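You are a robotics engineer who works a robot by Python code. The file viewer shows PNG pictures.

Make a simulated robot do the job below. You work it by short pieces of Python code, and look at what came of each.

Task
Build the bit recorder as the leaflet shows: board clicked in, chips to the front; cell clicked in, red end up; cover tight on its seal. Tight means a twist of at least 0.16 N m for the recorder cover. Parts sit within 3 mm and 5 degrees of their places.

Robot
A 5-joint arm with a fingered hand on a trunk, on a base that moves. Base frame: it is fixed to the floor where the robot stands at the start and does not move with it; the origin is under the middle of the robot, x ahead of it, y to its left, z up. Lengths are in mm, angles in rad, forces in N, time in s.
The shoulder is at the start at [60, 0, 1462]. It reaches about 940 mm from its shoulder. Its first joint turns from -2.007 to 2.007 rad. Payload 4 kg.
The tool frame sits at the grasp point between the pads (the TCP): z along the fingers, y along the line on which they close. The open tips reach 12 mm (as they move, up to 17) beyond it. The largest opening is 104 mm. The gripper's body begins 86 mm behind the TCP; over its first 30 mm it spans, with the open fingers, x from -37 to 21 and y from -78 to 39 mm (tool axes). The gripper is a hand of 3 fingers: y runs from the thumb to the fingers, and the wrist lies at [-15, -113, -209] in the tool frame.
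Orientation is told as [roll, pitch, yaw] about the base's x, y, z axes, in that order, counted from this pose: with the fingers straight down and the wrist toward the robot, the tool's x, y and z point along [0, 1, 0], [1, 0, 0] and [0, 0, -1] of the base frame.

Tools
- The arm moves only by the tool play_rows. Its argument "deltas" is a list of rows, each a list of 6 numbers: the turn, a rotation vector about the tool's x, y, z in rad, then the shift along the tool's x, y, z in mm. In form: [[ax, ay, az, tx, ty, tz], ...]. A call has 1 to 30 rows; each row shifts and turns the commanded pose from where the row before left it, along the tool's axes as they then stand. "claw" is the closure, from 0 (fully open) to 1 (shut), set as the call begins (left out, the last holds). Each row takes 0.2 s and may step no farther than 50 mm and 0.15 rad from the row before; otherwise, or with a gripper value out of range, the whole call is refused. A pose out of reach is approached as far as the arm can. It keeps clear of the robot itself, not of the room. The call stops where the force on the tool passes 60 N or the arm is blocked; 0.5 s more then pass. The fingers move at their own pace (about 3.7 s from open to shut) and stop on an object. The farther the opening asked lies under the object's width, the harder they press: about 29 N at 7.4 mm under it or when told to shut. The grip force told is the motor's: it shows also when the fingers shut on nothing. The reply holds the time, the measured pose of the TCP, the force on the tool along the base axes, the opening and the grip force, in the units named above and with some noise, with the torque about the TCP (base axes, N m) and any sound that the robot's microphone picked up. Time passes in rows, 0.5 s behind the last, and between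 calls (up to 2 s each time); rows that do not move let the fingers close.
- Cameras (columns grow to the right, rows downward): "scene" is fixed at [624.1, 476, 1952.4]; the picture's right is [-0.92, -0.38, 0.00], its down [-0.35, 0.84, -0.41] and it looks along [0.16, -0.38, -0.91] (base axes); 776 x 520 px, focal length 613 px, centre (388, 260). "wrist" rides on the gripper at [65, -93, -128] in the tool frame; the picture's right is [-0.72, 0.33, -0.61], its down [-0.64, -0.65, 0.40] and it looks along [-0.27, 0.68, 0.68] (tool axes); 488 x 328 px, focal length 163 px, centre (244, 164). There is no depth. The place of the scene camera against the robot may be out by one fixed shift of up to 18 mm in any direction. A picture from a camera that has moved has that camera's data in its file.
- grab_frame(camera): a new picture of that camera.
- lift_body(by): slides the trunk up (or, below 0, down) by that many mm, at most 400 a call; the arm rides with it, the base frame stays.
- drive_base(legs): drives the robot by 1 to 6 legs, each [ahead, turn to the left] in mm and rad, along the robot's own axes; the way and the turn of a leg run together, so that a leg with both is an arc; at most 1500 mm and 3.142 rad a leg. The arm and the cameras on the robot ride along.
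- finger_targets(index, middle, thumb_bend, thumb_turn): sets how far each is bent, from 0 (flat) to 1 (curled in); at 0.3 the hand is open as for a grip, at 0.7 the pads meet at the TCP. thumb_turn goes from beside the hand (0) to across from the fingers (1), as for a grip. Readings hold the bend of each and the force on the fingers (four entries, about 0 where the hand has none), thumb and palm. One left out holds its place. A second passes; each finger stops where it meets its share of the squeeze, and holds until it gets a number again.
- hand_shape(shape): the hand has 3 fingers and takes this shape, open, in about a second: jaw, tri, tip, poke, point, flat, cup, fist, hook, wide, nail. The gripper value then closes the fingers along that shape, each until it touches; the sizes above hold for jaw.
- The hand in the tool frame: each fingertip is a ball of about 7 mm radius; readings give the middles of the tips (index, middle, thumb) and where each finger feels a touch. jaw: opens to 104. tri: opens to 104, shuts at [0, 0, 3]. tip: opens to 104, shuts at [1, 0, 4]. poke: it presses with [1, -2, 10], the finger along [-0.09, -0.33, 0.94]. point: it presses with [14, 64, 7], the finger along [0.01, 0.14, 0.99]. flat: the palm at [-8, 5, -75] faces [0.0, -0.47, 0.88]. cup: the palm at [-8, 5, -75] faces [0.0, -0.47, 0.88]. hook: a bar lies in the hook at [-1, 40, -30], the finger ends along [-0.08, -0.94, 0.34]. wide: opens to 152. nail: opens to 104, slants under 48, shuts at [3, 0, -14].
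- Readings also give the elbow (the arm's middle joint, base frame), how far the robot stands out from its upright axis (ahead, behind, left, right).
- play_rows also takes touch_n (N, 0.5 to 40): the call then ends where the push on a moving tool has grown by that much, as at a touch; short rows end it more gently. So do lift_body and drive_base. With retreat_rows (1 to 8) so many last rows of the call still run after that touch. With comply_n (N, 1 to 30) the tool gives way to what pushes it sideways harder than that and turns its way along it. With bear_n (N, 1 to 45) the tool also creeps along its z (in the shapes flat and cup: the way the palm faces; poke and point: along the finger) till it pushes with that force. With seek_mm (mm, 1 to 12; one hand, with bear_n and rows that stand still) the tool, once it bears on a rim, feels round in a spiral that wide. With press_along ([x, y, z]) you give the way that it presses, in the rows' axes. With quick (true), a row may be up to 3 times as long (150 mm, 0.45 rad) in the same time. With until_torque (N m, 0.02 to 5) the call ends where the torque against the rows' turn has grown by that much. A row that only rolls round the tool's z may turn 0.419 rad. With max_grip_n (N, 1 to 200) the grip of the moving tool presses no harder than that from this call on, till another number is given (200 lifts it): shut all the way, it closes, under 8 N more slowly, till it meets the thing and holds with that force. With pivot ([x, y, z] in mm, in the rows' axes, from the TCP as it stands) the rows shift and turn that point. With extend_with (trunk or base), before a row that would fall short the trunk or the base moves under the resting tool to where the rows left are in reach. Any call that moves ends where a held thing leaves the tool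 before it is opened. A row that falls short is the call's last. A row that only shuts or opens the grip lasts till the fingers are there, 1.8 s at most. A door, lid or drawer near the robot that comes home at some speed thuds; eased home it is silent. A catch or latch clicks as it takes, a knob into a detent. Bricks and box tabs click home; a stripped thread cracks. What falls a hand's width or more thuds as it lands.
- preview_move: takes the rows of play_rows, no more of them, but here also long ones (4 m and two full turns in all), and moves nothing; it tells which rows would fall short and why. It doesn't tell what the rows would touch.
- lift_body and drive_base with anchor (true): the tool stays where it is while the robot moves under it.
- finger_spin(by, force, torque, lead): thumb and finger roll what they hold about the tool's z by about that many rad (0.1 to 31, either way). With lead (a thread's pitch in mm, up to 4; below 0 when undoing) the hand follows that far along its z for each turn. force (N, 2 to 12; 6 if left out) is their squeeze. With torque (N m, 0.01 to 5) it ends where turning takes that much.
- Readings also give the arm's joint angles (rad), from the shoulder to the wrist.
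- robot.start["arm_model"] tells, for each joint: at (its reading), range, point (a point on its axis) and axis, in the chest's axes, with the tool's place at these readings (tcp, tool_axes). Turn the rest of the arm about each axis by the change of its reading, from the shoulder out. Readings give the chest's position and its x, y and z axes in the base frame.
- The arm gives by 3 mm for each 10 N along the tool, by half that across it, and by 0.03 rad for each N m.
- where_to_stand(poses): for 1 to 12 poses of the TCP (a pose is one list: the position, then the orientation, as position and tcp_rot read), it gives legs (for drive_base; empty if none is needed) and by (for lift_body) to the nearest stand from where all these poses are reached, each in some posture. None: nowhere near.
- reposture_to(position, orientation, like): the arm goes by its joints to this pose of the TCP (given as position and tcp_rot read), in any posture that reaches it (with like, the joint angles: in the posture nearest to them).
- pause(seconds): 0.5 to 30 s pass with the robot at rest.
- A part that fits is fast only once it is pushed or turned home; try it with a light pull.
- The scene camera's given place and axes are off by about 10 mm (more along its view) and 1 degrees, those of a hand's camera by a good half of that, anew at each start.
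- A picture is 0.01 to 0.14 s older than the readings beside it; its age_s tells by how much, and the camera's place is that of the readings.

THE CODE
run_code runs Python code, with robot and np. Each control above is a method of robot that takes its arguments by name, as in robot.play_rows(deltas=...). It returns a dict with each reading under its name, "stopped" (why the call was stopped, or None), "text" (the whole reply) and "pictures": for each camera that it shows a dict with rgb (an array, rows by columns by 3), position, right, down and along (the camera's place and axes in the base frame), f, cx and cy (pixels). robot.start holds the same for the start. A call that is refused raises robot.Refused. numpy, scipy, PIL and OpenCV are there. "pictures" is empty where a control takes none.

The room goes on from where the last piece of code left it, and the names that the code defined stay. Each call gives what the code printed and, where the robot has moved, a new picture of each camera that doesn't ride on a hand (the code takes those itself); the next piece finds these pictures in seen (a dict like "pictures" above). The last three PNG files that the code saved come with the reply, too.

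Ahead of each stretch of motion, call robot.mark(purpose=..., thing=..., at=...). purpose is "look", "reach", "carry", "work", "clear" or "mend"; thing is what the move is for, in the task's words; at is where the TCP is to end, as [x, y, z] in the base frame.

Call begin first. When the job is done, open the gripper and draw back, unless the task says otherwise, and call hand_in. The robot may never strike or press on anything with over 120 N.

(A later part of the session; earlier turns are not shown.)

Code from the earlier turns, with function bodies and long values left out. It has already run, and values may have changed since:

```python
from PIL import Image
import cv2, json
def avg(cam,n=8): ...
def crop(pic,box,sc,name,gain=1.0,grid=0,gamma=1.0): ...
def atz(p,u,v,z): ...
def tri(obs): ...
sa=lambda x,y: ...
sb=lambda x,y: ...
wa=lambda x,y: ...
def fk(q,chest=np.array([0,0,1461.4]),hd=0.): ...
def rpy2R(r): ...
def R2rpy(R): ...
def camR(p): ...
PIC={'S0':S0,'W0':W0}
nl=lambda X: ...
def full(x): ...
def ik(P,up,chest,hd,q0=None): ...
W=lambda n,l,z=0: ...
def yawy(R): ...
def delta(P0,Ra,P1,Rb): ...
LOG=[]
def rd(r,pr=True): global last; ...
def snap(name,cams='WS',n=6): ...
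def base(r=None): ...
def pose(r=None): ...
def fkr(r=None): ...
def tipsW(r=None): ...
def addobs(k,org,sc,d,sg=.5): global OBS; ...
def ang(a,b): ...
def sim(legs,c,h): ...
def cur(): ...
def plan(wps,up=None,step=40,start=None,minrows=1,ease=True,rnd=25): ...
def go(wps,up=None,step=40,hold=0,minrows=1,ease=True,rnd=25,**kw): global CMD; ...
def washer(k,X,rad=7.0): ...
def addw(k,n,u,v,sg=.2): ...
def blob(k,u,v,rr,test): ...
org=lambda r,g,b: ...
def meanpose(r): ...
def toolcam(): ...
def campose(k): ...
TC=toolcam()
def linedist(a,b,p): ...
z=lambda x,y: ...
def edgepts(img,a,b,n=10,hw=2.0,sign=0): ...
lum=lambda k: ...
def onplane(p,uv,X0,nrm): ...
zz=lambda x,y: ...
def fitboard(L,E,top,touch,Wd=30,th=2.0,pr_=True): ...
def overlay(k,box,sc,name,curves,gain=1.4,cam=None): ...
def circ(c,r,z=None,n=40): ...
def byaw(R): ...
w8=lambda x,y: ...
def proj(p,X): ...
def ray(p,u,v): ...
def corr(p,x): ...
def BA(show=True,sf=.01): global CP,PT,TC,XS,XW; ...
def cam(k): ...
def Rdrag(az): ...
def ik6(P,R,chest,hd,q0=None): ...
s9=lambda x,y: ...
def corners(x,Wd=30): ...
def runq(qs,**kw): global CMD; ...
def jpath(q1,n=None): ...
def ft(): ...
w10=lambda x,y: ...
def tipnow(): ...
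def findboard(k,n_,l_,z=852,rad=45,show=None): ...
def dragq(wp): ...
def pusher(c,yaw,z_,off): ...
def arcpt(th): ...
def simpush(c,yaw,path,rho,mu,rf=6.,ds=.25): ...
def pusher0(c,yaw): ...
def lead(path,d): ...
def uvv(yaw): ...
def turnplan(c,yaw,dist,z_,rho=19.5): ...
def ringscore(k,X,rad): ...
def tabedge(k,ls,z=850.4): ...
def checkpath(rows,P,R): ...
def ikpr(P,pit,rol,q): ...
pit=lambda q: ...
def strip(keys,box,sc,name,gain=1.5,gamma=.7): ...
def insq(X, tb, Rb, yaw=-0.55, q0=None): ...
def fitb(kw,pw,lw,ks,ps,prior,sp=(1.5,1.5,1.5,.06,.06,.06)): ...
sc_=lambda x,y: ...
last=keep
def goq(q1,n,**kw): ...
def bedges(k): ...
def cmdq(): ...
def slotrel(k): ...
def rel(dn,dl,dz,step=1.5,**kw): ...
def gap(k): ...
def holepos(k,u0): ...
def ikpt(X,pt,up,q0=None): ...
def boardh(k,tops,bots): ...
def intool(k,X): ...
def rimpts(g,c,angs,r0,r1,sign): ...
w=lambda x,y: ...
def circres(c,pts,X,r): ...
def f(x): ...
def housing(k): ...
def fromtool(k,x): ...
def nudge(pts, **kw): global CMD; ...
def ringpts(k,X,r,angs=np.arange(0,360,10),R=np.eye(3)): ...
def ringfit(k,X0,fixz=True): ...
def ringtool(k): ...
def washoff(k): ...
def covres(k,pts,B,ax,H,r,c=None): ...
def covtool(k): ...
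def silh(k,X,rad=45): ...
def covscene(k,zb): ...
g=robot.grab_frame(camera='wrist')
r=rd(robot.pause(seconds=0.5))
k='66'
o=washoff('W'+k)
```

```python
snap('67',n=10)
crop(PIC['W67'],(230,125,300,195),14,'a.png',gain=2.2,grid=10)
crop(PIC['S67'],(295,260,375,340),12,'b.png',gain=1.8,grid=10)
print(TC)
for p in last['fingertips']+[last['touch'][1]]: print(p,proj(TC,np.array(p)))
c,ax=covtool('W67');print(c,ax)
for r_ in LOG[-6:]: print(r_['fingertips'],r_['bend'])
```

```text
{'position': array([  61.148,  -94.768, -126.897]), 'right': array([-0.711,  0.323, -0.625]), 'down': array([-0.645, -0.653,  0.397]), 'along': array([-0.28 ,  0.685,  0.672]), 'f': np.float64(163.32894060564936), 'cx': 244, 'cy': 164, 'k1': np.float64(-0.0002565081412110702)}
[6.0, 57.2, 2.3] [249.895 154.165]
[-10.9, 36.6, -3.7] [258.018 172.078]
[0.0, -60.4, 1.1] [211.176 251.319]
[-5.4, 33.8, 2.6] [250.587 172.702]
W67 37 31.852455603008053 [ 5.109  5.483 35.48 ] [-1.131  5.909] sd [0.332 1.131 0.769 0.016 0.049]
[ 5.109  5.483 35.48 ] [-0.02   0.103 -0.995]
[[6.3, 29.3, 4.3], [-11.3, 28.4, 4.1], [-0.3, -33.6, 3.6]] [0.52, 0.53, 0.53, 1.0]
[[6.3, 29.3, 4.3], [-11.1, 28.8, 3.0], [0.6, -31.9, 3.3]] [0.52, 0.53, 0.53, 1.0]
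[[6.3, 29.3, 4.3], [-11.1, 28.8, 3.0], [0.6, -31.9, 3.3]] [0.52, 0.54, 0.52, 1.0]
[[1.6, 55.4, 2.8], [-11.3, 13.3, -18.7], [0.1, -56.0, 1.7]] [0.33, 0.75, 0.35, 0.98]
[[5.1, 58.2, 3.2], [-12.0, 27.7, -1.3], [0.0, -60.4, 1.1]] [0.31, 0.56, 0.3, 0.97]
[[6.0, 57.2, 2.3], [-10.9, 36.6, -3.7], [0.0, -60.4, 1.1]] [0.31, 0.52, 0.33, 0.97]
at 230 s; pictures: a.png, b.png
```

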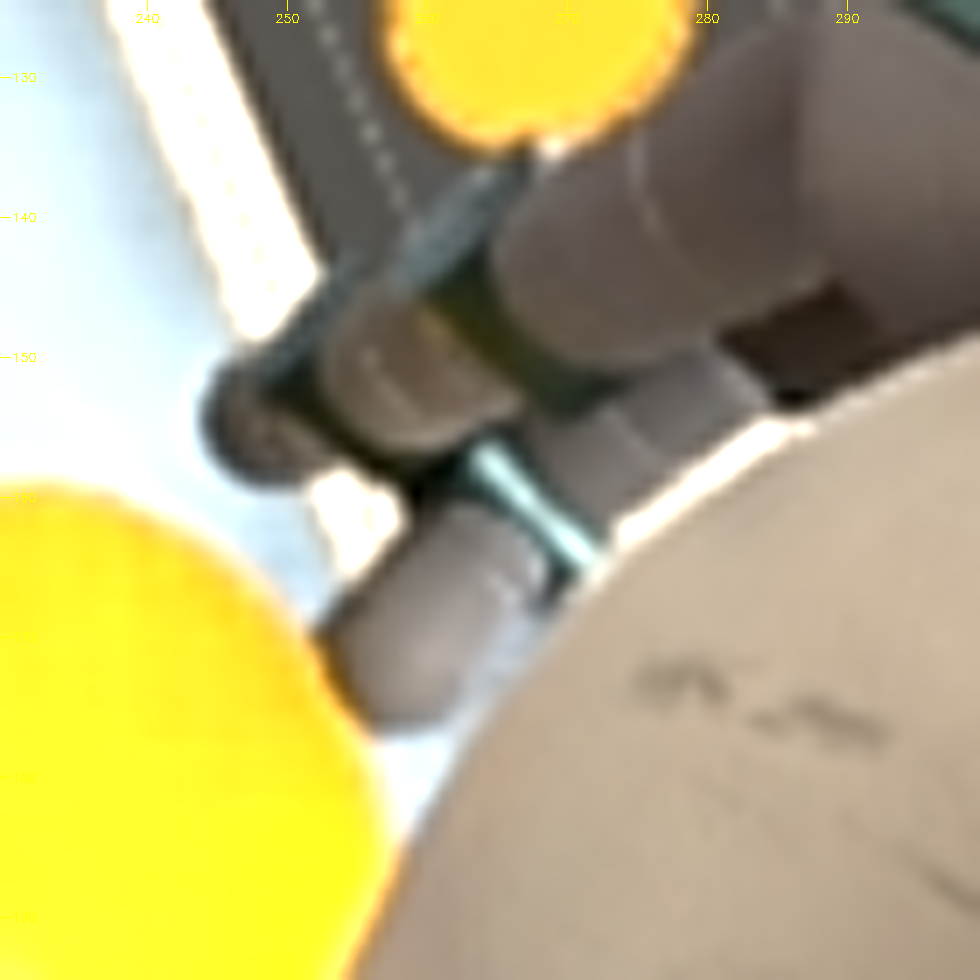

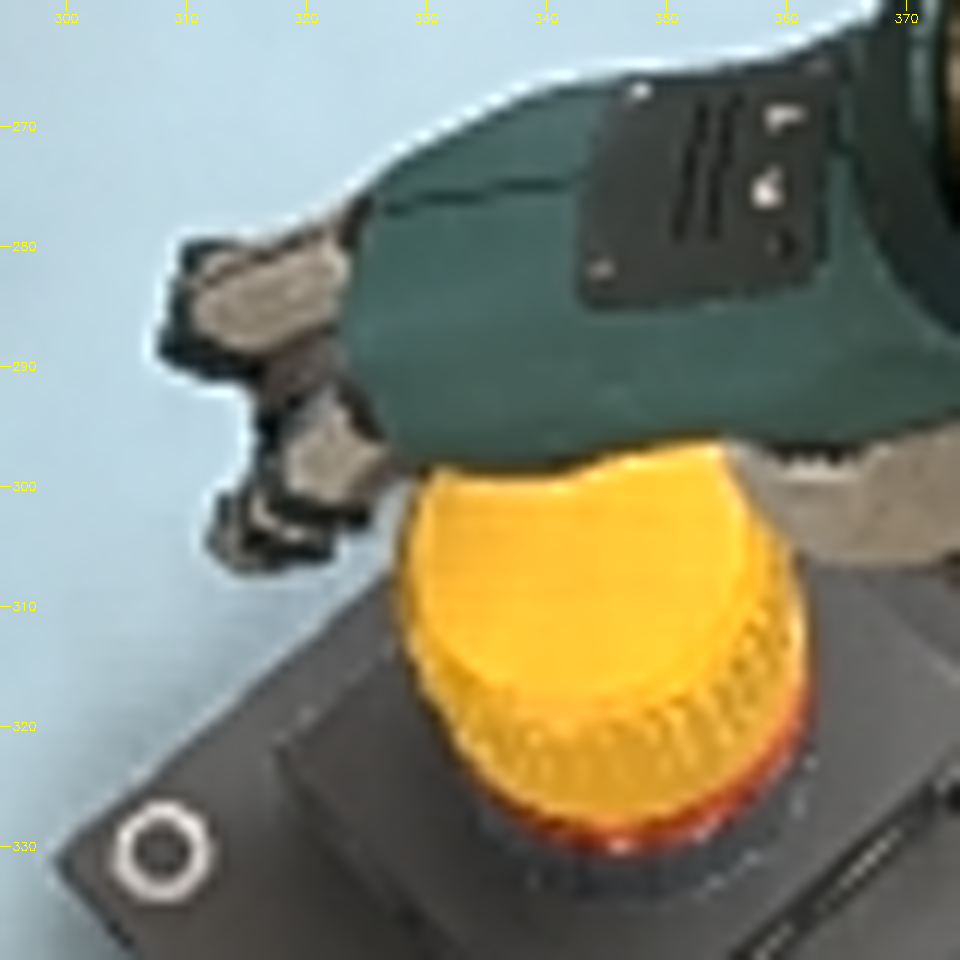

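```python
def atx(u,v,x):
    d=TC['along']+TC['right']*(u-244)/TC['f']+TC['down']*(v-164)/TC['f'];return TC['position']+d*(x-TC['position'][0])/d[0]
for uv in [(258.5,172),(267,161.5),(268,160),(279,153)]:
    print(uv,atx(*uv,-11),atx(*uv,-13))
c,ax=covtool('W67');ct=np.array(last['touch'][1]);b=np.array(last['fingertips'][1])
for p in (ct,b):
    h=(p-c)@ax;v=p-c-h*ax;print(h,np.linalg.norm(v),v)
print([ (r_['shape'],r_['bend'],r_['fingertips'][1]) for r_ in LOG if r_['bend'][1]>.6][::4])
```

```text
(258.5, 172) [-11.     36.398  -4.509] [-13.     40.034  -1.116]
(267, 161.5) [-11.     49.432 -14.323] [-13.     53.429 -11.203]
(268, 160) [-11.     51.606 -15.303] [-13.     55.664 -12.21 ]
(279, 153) [-11.     53.22  -32.055] [-13.     57.323 -29.426]
W67 37 31.852455603008053 [ 5.109  5.483 35.48 ] [-1.131  5.909] sd [0.332 1.131 0.769 0.016 0.049]
35.81138479616499 26.66353408493108 [-9.806 24.644  2.735]
42.47212184090803 30.91543614264019 [-15.175  26.76    3.059]
[('jaw', [0.71, 0.71, 0.64, 1.0], [-14.5, 2.7, 3.3]), ('jaw', [0.71, 0.72, 0.65, 1.0], [-12.0, 0.7, 2.3]), ('jaw', [0.7, 0.7, 0.69, 1.0], [-11.4, 5.4, 4.3]), ('jaw', [0.7, 0.7, 0.7, 1.0], [-11.3, 5.4, 3.8]), ('jaw', [0.65, 0.65, 0.66, 1.0], [-10.9, 12.5, 4.2]), ('poke', [0.71, 0.93, 1.0, 1.0], [-9.2, -4.0, -46.8]), ('jaw', [0.7, 0.68, 0.68, 1.0], [-12.2, 9.8, 4.1]), ('jaw', [0.7, 0.68, 0.67, 1.0], [-12.2, 9.8, 4.1]), ('jaw', [0.63, 0.63, 0.64, 1.0], [-11.2, 16.2, 4.4]), ('poke', [0.71, 0.93, 1.0, 1.0], [-8.7, -4.7, -47.0])]
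at 230 s; pictures: none, as the robot has not moved
```

```python
CN=W(666.3,510.4,924.5)
def cop():
    F=np.array(last.get('mean force',last['contact_force']));M=np.array(last['moment'])*1000;P,R=pose()
    Mc=-(M+np.cross(P-CN,F));Fc=-F
    print('on cover F',nl(Fc),'M',nl(Mc),'CoP',nl(np.array([-Mc[1],Mc[0],0])/Fc[2]))
    t=last.get('touch')
    if t and t[1] is not None:
        X=nl(P+R@np.array(t[1])-CN);print(' touch r',np.hypot(*X[:2]),'ang',np.degrees(np.arctan2(X[1],X[0])),'h',X[2],'couple tool',R.T@(M-np.cross(R@np.array(t[1]),F)))
cop()
robot.mark(purpose='mend',thing='cover',at=W(661,500,962).tolist())
r=nudge([(-1.2,-1.3,0)]*5+[(0,0,0)]*2);ft();cop()
snap('68',n=2);covtool('W68')
crop(PIC['W68'],(170,120,310,260),7,'a.png',gain=1.4)
```

```text
on cover F [ 13.5  16.8 -11.8] M [-388.5  338.8   53.8] CoP [28.7 33.  -0. ]
 touch r 31.879774152274038 ang 17.52556837372287 h 35.4 couple tool [ 587.099   40.002 -327.828]
t 231.5 stop None P [805.1 186.5 961.5] nl [659.6 497.8 961.5] rot [-0.007, -0.002, 0.224] F [-14.4, -2.9, 11.6] M [-0.19, 0.18, 0.09] w 89.2 gf 0.0
  extra {'mean force': [-15.49, -3.38, 11.44], 'touch': [None, [-5.5, 39.2, 1.8], None], "joints allow a turn about the tool's z of": [0.0, 0.0]}
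[[6.0, 57.2, 2.3], [-10.7, 40.8, -5.3], [0.0, -60.4, 1.1]] [0.31, 0.48, 0.34, 0.97] lev [ 36.26   20.322 -35.471] hz [ 44.298  35.774 -48.9  ] ff [0.1, 563.8, 0.0, 0.1, 0.0, 0.0] [array([701.8, 536.9, 959.3]), array([698.7, 513.8, 967. ]), array([611.3, 461.6, 960.3])]
on cover F [ 12.8   9.4 -11.4] M [ 43.1 309.4   7.9] CoP [27.  -3.8 -0. ]
 touch r 28.74456470360962 ang 13.069317896282177 h 35.3 couple tool [ 638.294  -82.108 -176.336]
W68 38 12.119060697537682 [ 6.053 13.327 35.816] [-0.912 -3.273] sd [0.218 0.47  0.33  0.013 0.024]
at 233 s; pictures: scene, a.png
```

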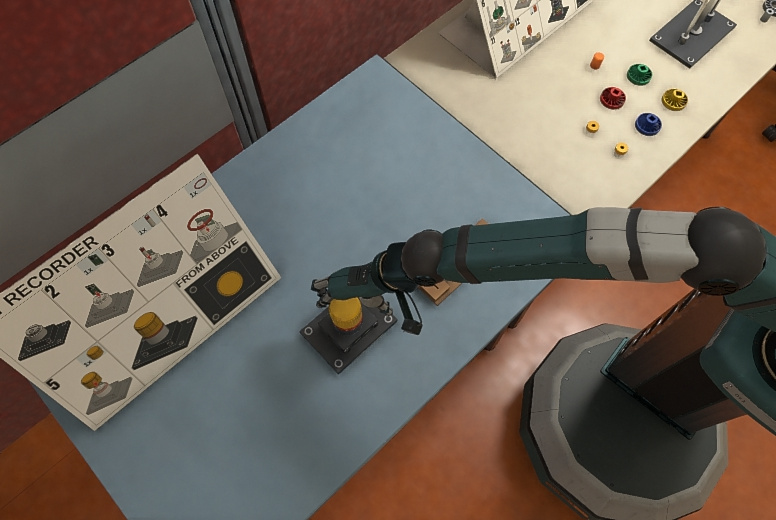

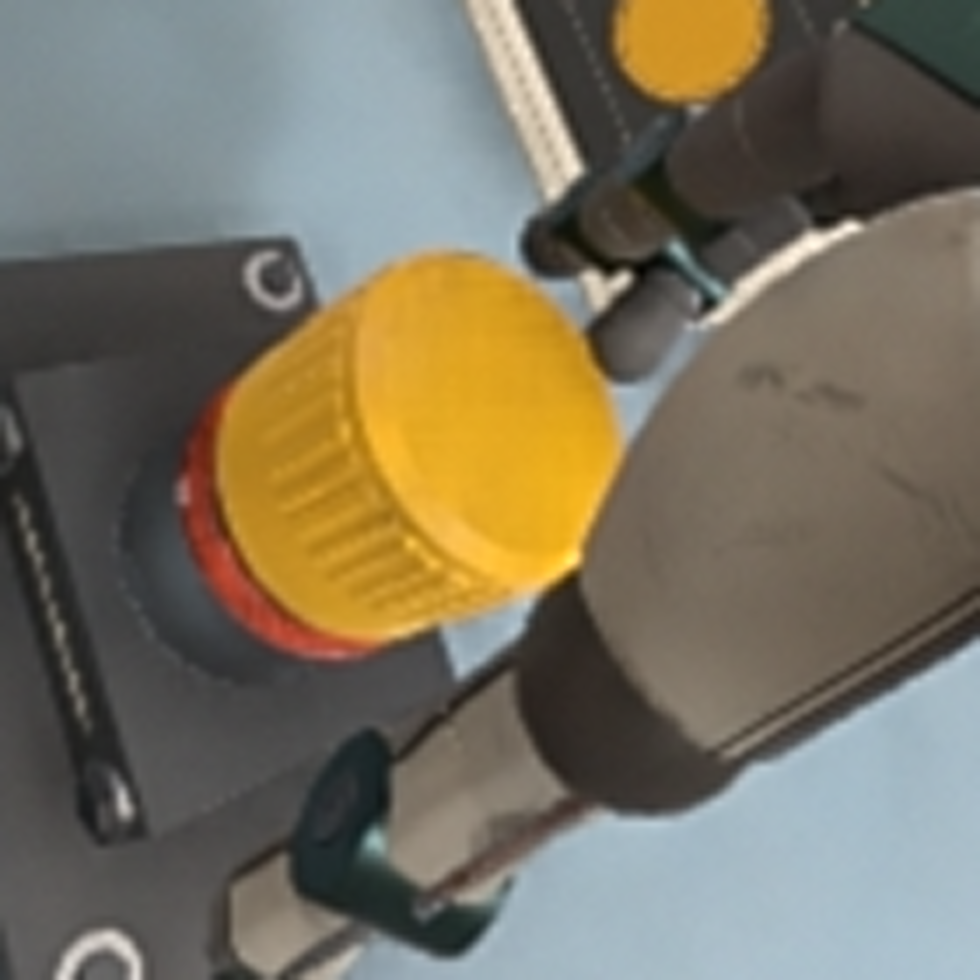

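```python
crop(PIC['W64'],(230,125,300,195),14,'a.png',gain=2.2,grid=10)
crop(PIC['W68'],(230,125,300,195),14,'b.png',gain=2.2,grid=10)
crop(PIC['W65'],(230,125,300,195),14,'c.png',gain=2.5,grid=10)
for uv in [(256,174),(263.9,167.8)]:
    print(uv,atx(*uv,-11))
print(proj(TC,np.array([-11.1,28.8,3])))
print([(k,PIC[k]['r']['shape'],PIC[k]['r']['bend'][1]) for k in PIC if k[0]=='W' and 'r' in PIC[k]])
```

```text
(256, 174) [-11.     34.94   -0.732]
(263.9, 167.8) [-11.     39.214 -12.552]
[252.5   178.805]
[('W0', 'jaw', 0.3), ('W1', 'jaw', 0.3), ('W2', 'jaw', 0.3), ('W3', 'jaw', 0.55), ('W4', 'jaw', 0.55), ('W5', 'jaw', 0.55), ('W6', 'jaw', 0.71), ('W7', 'jaw', 0.71), ('W8', 'jaw', 0.72), ('W9', 'fingers', 0.34), ('W10', 'fingers', 0.28), ('W11', 'fingers', 0.28), ('W12', 'jaw', 0.42), ('W13', 'jaw', 0.42), ('W14', 'jaw', 0.42), ('W15', 'jaw', 0.42), ('W16', 'jaw', 0.42), ('W17', 'jaw', 0.42), ('W18', 'jaw', 0.42), ('W19', 'jaw', 0.42), ('W20', 'jaw', 0.42), ('W21', 'jaw', 0.42), ('W22', 'jaw', 0.42), ('W23', 'jaw', 0.42), ('W24', 'jaw', 0.42), ('W25', 'jaw', 0.59), ('W26', 'jaw', 0.59), ('W27', 'jaw', 0.7), ('W28', 'jaw', 0.7), ('W29', 'jaw', 0.7), ('W30', 'jaw', 0.7), ('W31', 'jaw', 0.7), ('W32', 'jaw', 0.7), ('W33', 'jaw', 0.7), ('W34', 'jaw', 0.7), ('W35', 'poke', 0.9), ('W36', 'poke', 0.93), ('W37', 'jaw', 0.3), ('W38', 'jaw', 0.57), ('W39', 'jaw', 0.68), ('W40', 'jaw', 0.68), ('W41', 'jaw', 0.68), ('W42', 'jaw', 0.68), ('W43', 'jaw', 0.68), ('W44', 'jaw', 0.68), ('W45', 'jaw', 0.68), ('W46', 'jaw', 0.63), ('W47', 'poke', 0.93), ('W48', 'poke', 0.93), ('W49', 'poke', 0.93), ('W50', 'jaw', 0.36), ('W51', 'jaw', 0.44), ('W52', 'jaw', 0.52), ('W53', 'jaw', 0.52), ('W54', 'jaw', 0.53), ('W55', 'jaw', 0.53), ('W56', 'jaw', 0.53), ('W57', 'jaw', 0.42), ('W58', 'jaw', 0.42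), ('W59', 'jaw', 0.42), ('W60', 'jaw', 0.53), ('W61', 'jaw', 0.53), ('W62', 'jaw', 0.53), ('W63', 'jaw', 0.53), ('W64', 'jaw', 0.54), ('W65', 'tip', 0.75), ('W66', 'jaw', 0.52), ('W67', 'jaw', 0.52), ('W68', 'jaw', 0.48)]
at 233 s; pictures: a.png, b.png, c.png
```

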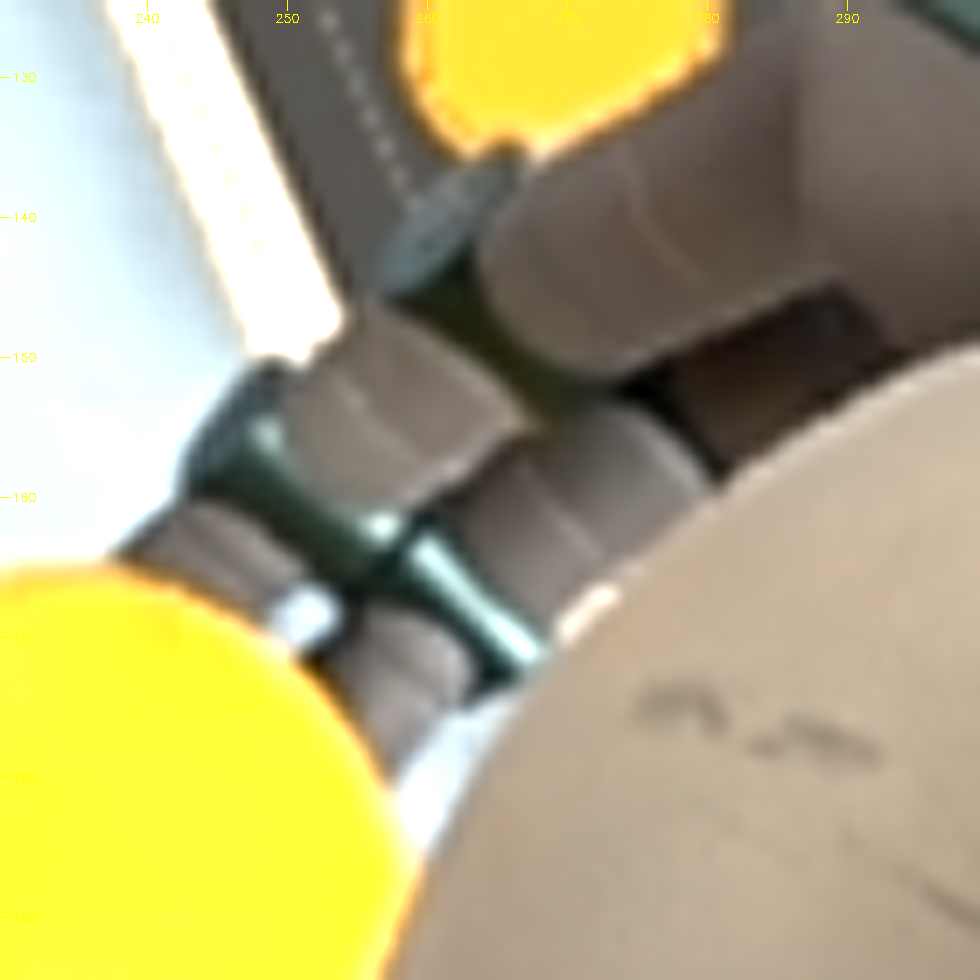

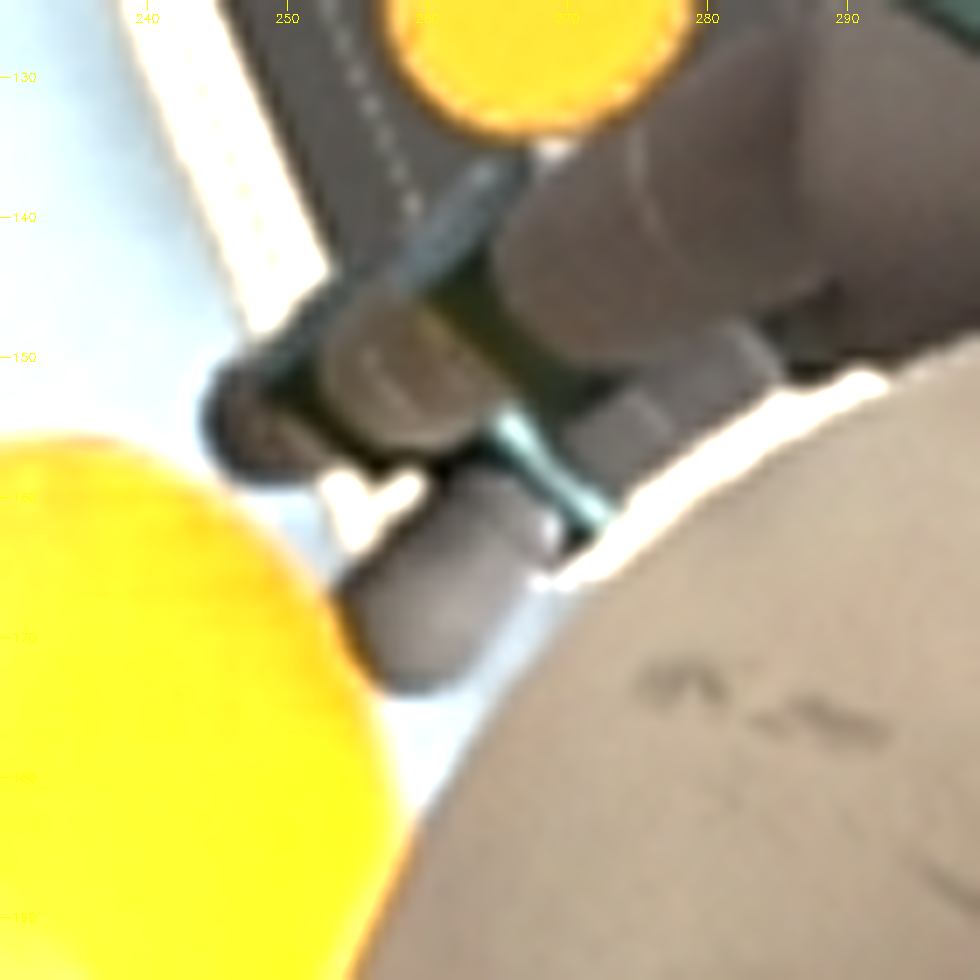

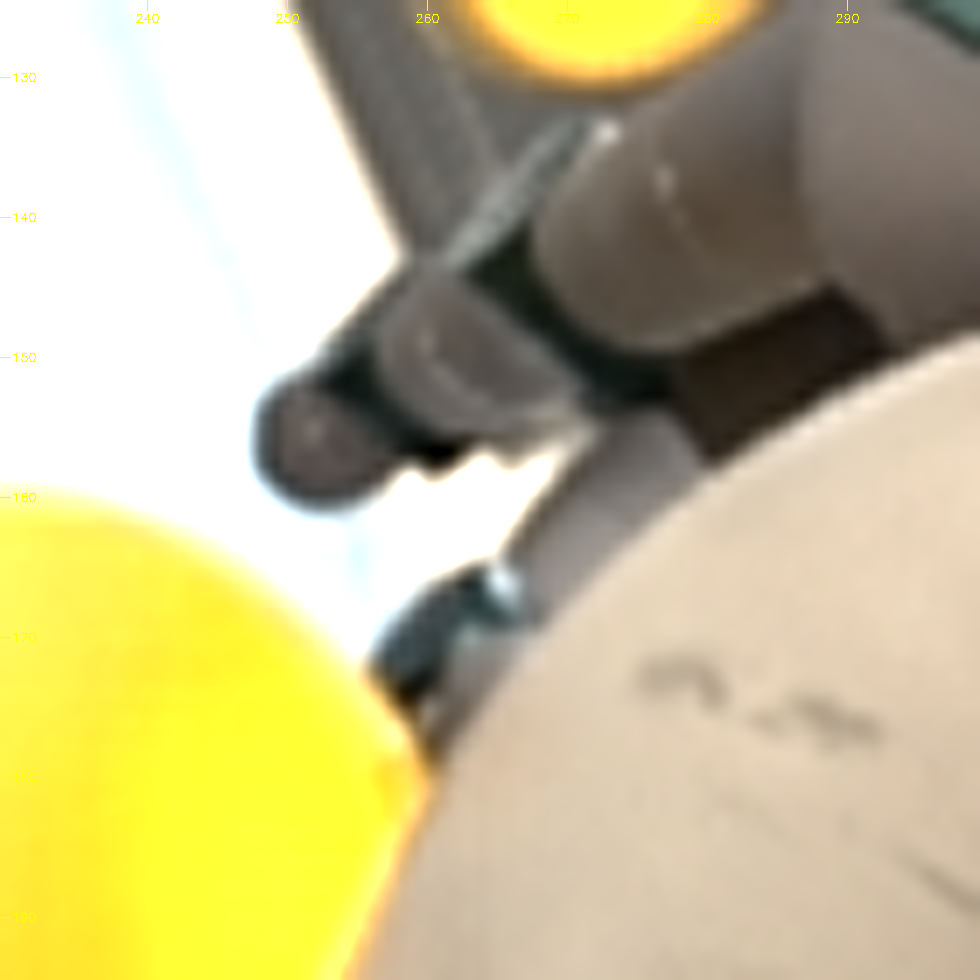

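```python
robot.mark(purpose='mend',thing='cover',at=W(657,487,962).tolist())
r=nudge([(-1.3,-.6,0)]*2+[(0.2,-1.4,0)]*3+[(-.15,-1.4,0)]*4+[(0,0,0)]*2);ft();cop()
snap('69',n=2);covtool('W69');covscene('S68',924.2);covscene('S69',924.2)
crop(PIC['W69'],(170,120,310,260),7,'a.png',gain=1.4)
crop(PIC['S69'],(315,275,385,345),14,'b.png')
```

```text
t 235.1 stop None P [798.2 182.9 963.6] nl [654.8 491.7 963.6] rot [-0.005, -0.006, 0.214] F [-11.6, 2.9, 14.0] M [-0.04, 0.06, 0.26] w 89.8 gf 0.2
  extra {'mean force': [-11.32, 2.74, 14.47], 'touch': [None, [-6.2, 43.8, 3.5], None], "joints allow a turn about the tool's z of": [0.0, 0.0]}
[[6.0, 57.2, 2.3], [-10.0, 44.7, -4.1], [0.0, -60.4, 1.1]] [0.31, 0.44, 0.34, 0.97] lev [ 36.26   23.627 -35.471] hz [ 44.298  38.167 -48.9  ] ff [0.1, 579.8, 0.1, 0.0, 0.0, 0.0] [array([697.4, 530.4, 961.6]), array([696.7, 510.1, 968. ]), array([606.1, 456. , 962.1])]
on cover F [ 11.5   2.1 -14.5] M [248.7 243.  -70.5] CoP [ 16.8 -17.2  -0. ]
 touch r 27.587859648765797 ang 4.573921259900861 h 35.9 couple tool [ 667.083   47.943 -105.536]
W69 55 106.82608834955938 [ 9.593 13.096 33.313] [-7.584  8.745] sd [0.348 0.71  0.648 0.014 0.023]
S68 29 8.967159630188895 [-0.4  0.7 11.2]
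S69 29 6.046017764798189 [-0.4  0.3 11.2]
at 236 s; pictures: scene, a.png, b.png
```

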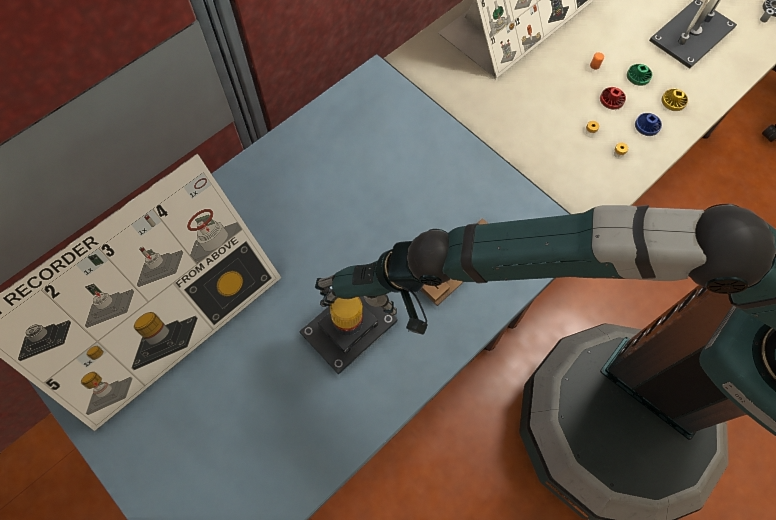

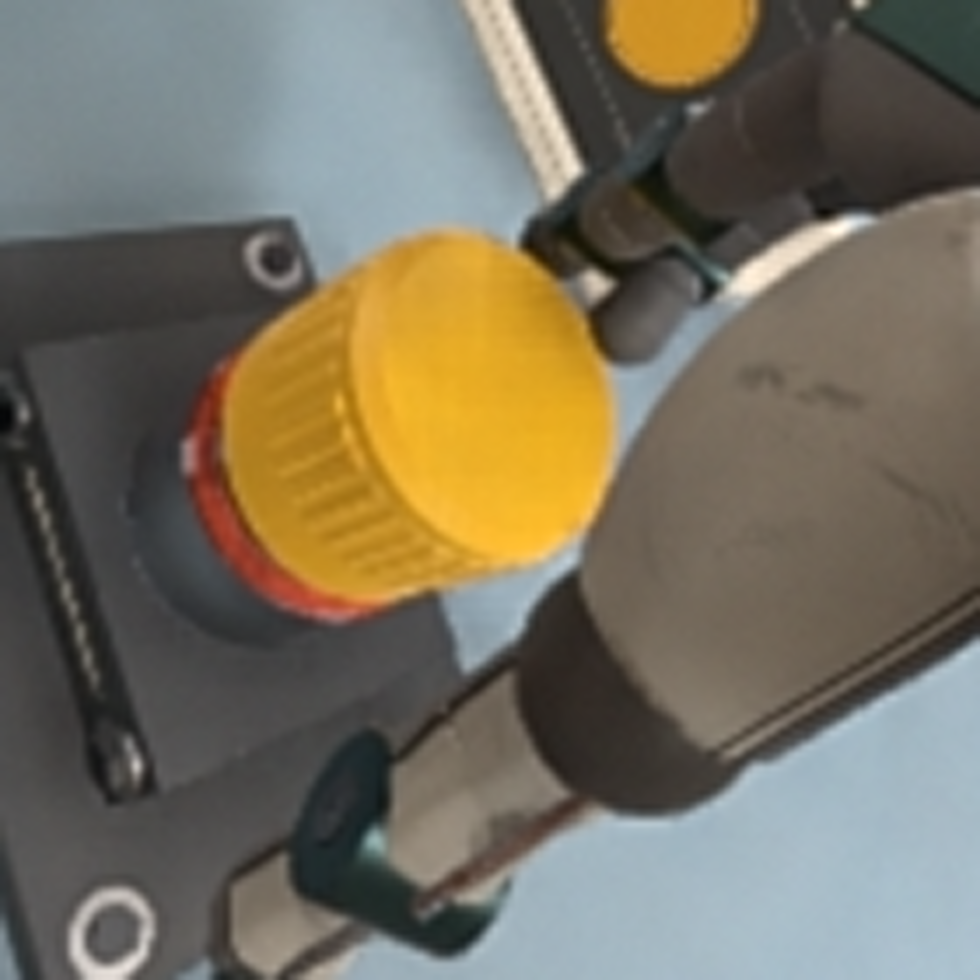

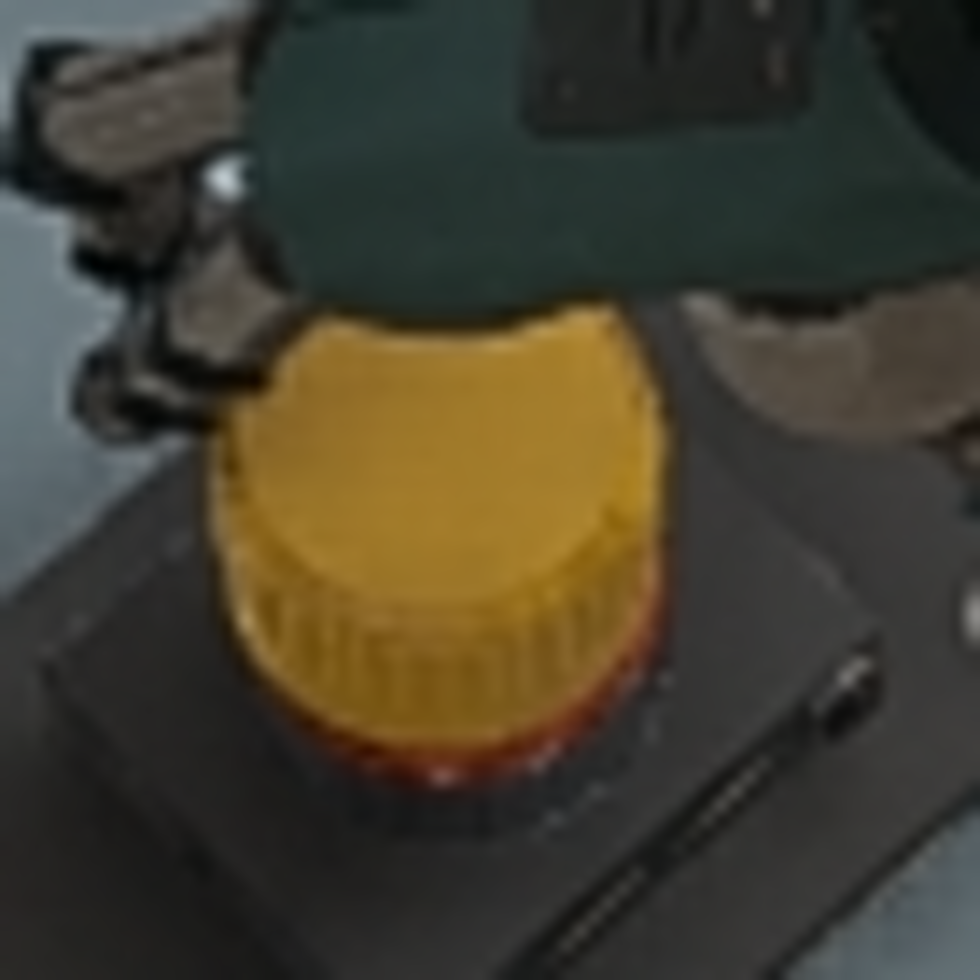

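```python
robot.mark(purpose='mend',thing='cover',at=W(651,495,963).tolist())
r=nudge([(-1.2,1.0,0)]*2+[(-.6,1.4,0)]*3+[(0,0,0)]*2);ft();cop()
snap('70',n=2)
def toprim(k):
    # outline of the cover in the scene picture against the level cover of picture 65
    a=PIC[k]['rgb'].astype(float);b=PIC['S65']['rgb'].astype(float)
    y=lambda im:np.clip((im[...,1]-im[...,2])*3,0,255)
    return np.dstack([y(a),y(b),y(b)])
crop(toprim('S70'),(315,275,385,345),14,'a.png')
crop(PIC['S70'],(315,275,385,345),14,'b.png')
crop(PIC['W70'],(170,120,310,260),7,'c.png',gain=1.4)
```

```text
t 238.2 stop None P [798.3 184.2 965. ] nl [654.4 493.  965. ] rot [-0.001, -0.011, 0.216] F [-8.8, -2.5, 15.1] M [-0.25, 0.03, -0.04] w 89.0 gf 0.2
  extra {'mean force': [-7.22, -1.99, 15.77], 'touch': [None, [-6.2, 42.2, 5.0], None], "joints allow a turn about the tool's z of": [0.0, 0.0]}
[[6.0, 57.2, 2.3], [-10.4, 43.1, -2.6], [0.0, -60.4, 1.1]] [0.31, 0.45, 0.34, 0.97] lev [ 36.26   23.862 -35.471] hz [ 44.298  35.986 -48.9  ] ff [0.0, 653.8, 0.0, 0.0, 0.0, 0.0] [array([696.9, 531.7, 963.3]), array([695.2, 510.1, 968.1]), array([605.7, 457.2, 963.2])]
on cover F [  5.8   4.8 -15.8] M [322.9 120.4  84.1] CoP [  7.6 -20.5  -0. ]
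 touch r 25.93067681338071 ang 5.754565331102192 h 36.0 couple tool [ 715.305 -137.85   -25.385]
at 239 s; pictures: scene, a.png, b.png, c.png
```

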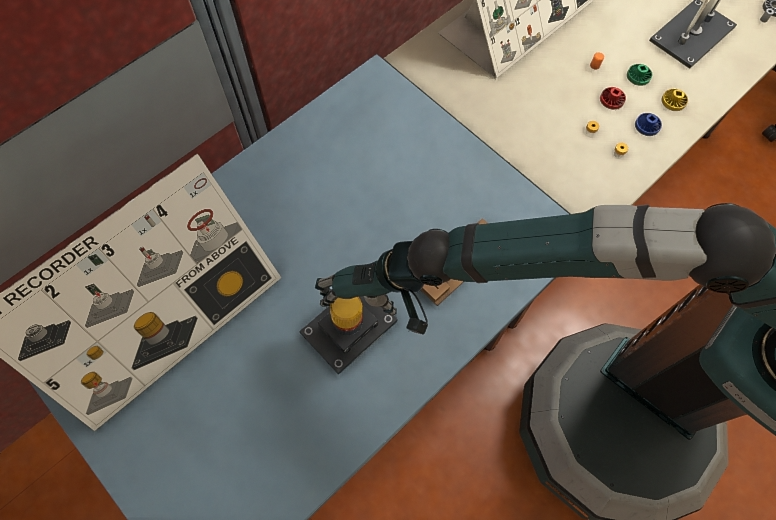

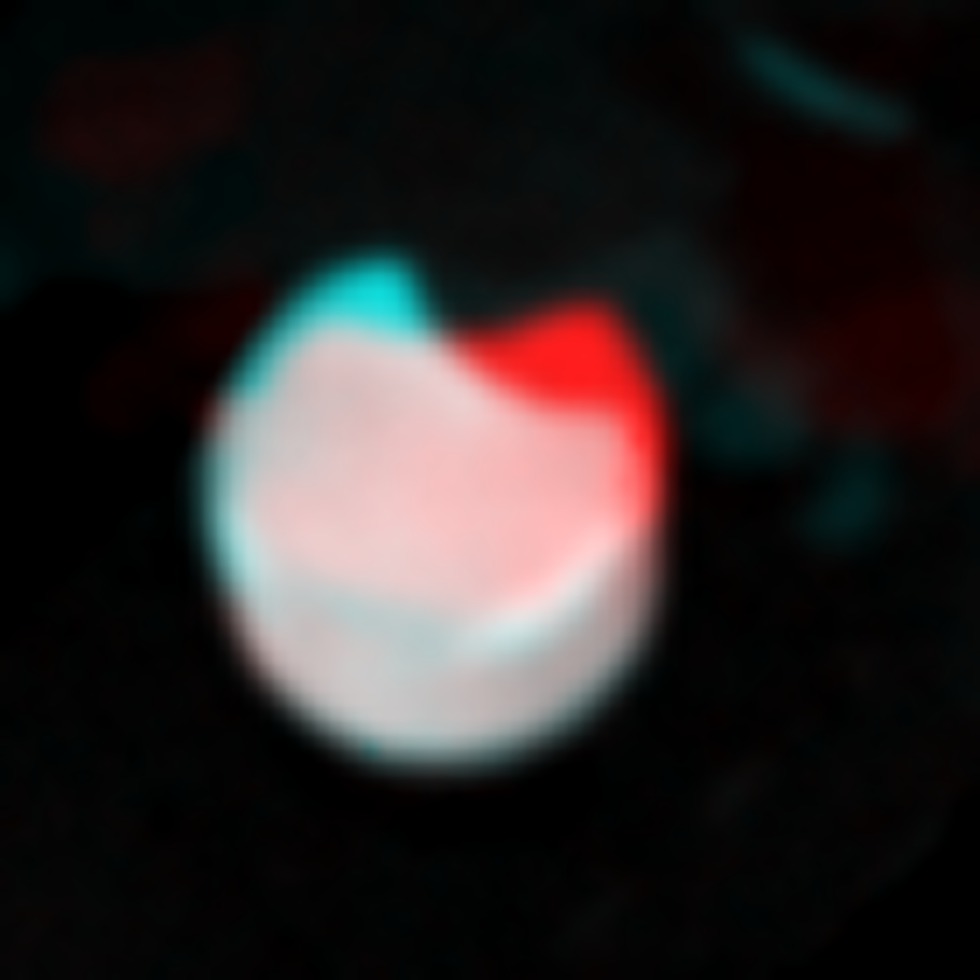

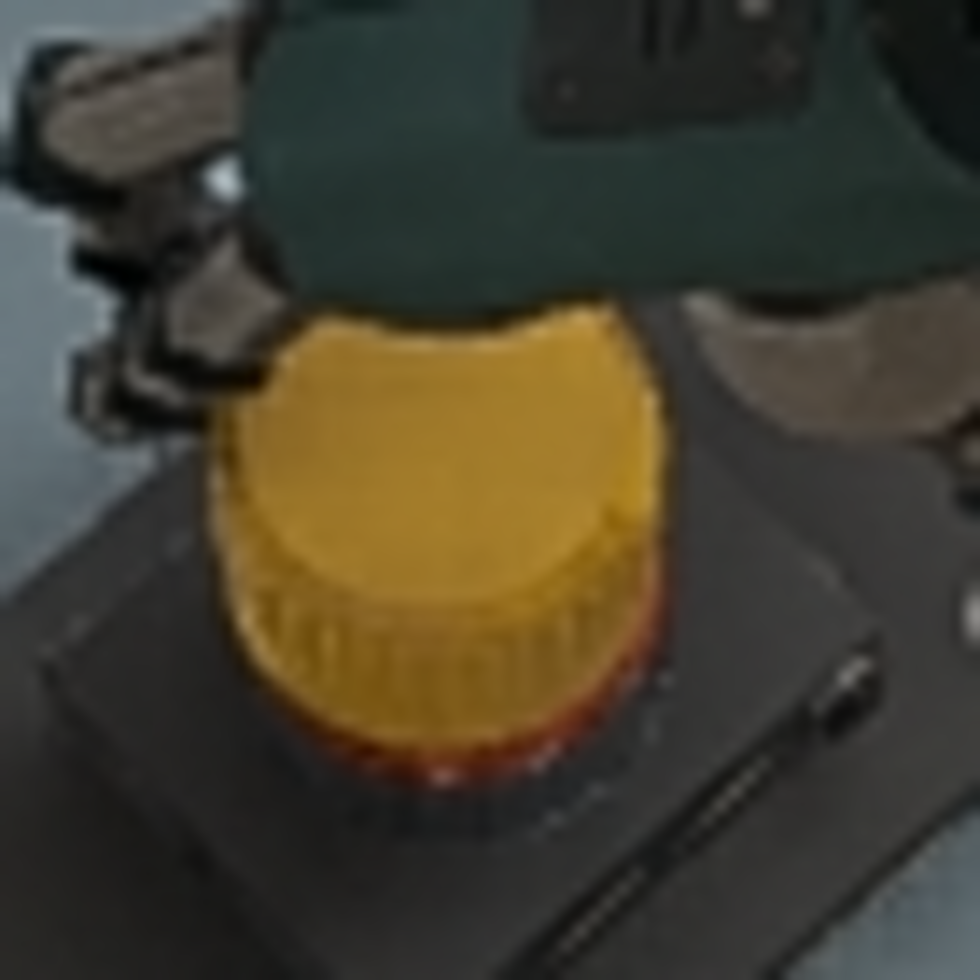

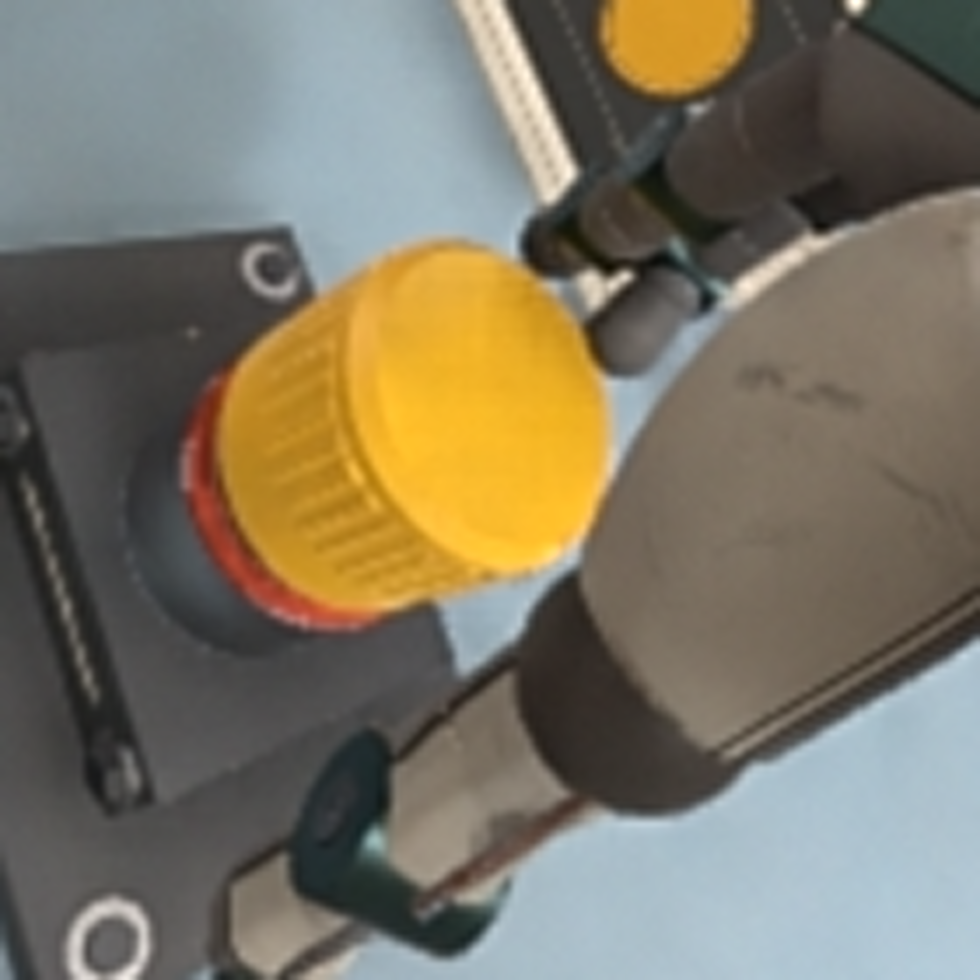

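```python
ims=[]
for k in ['S64','S65','S67','S68','S69','S70']:
    a=PIC[k]['rgb'][288:338,323:371].astype(np.float32);a=cv2.resize(a,None,fx=10,fy=10,interpolation=cv2.INTER_CUBIC);a=np.clip(a*1.3,0,255).astype(np.uint8).copy()
    for z,r_ in((924.2,26.8),(964.2,23)):
        uv=(proj(cam(k),circ(W(666.1,510.4,z),r_))-[323,288])*10
        for p in uv[::2]: cv2.circle(a,(int(p[0]),int(p[1])),1,(0,255,255),-1)
    cv2.putText(a,k,(5,20),0,.7,(255,255,255),1);ims.append(a)
Image.fromarray(np.vstack([np.hstack(ims[:3]),np.hstack(ims[3:])])).save('a.png')
d=PIC['S70']['rgb'].astype(float)-PIC['S69']['rgb'];crop(np.clip(128+4*d,0,255),(315,275,385,345),12,'b.png')
```

```text
at 239 s; pictures: a.png, b.png
```

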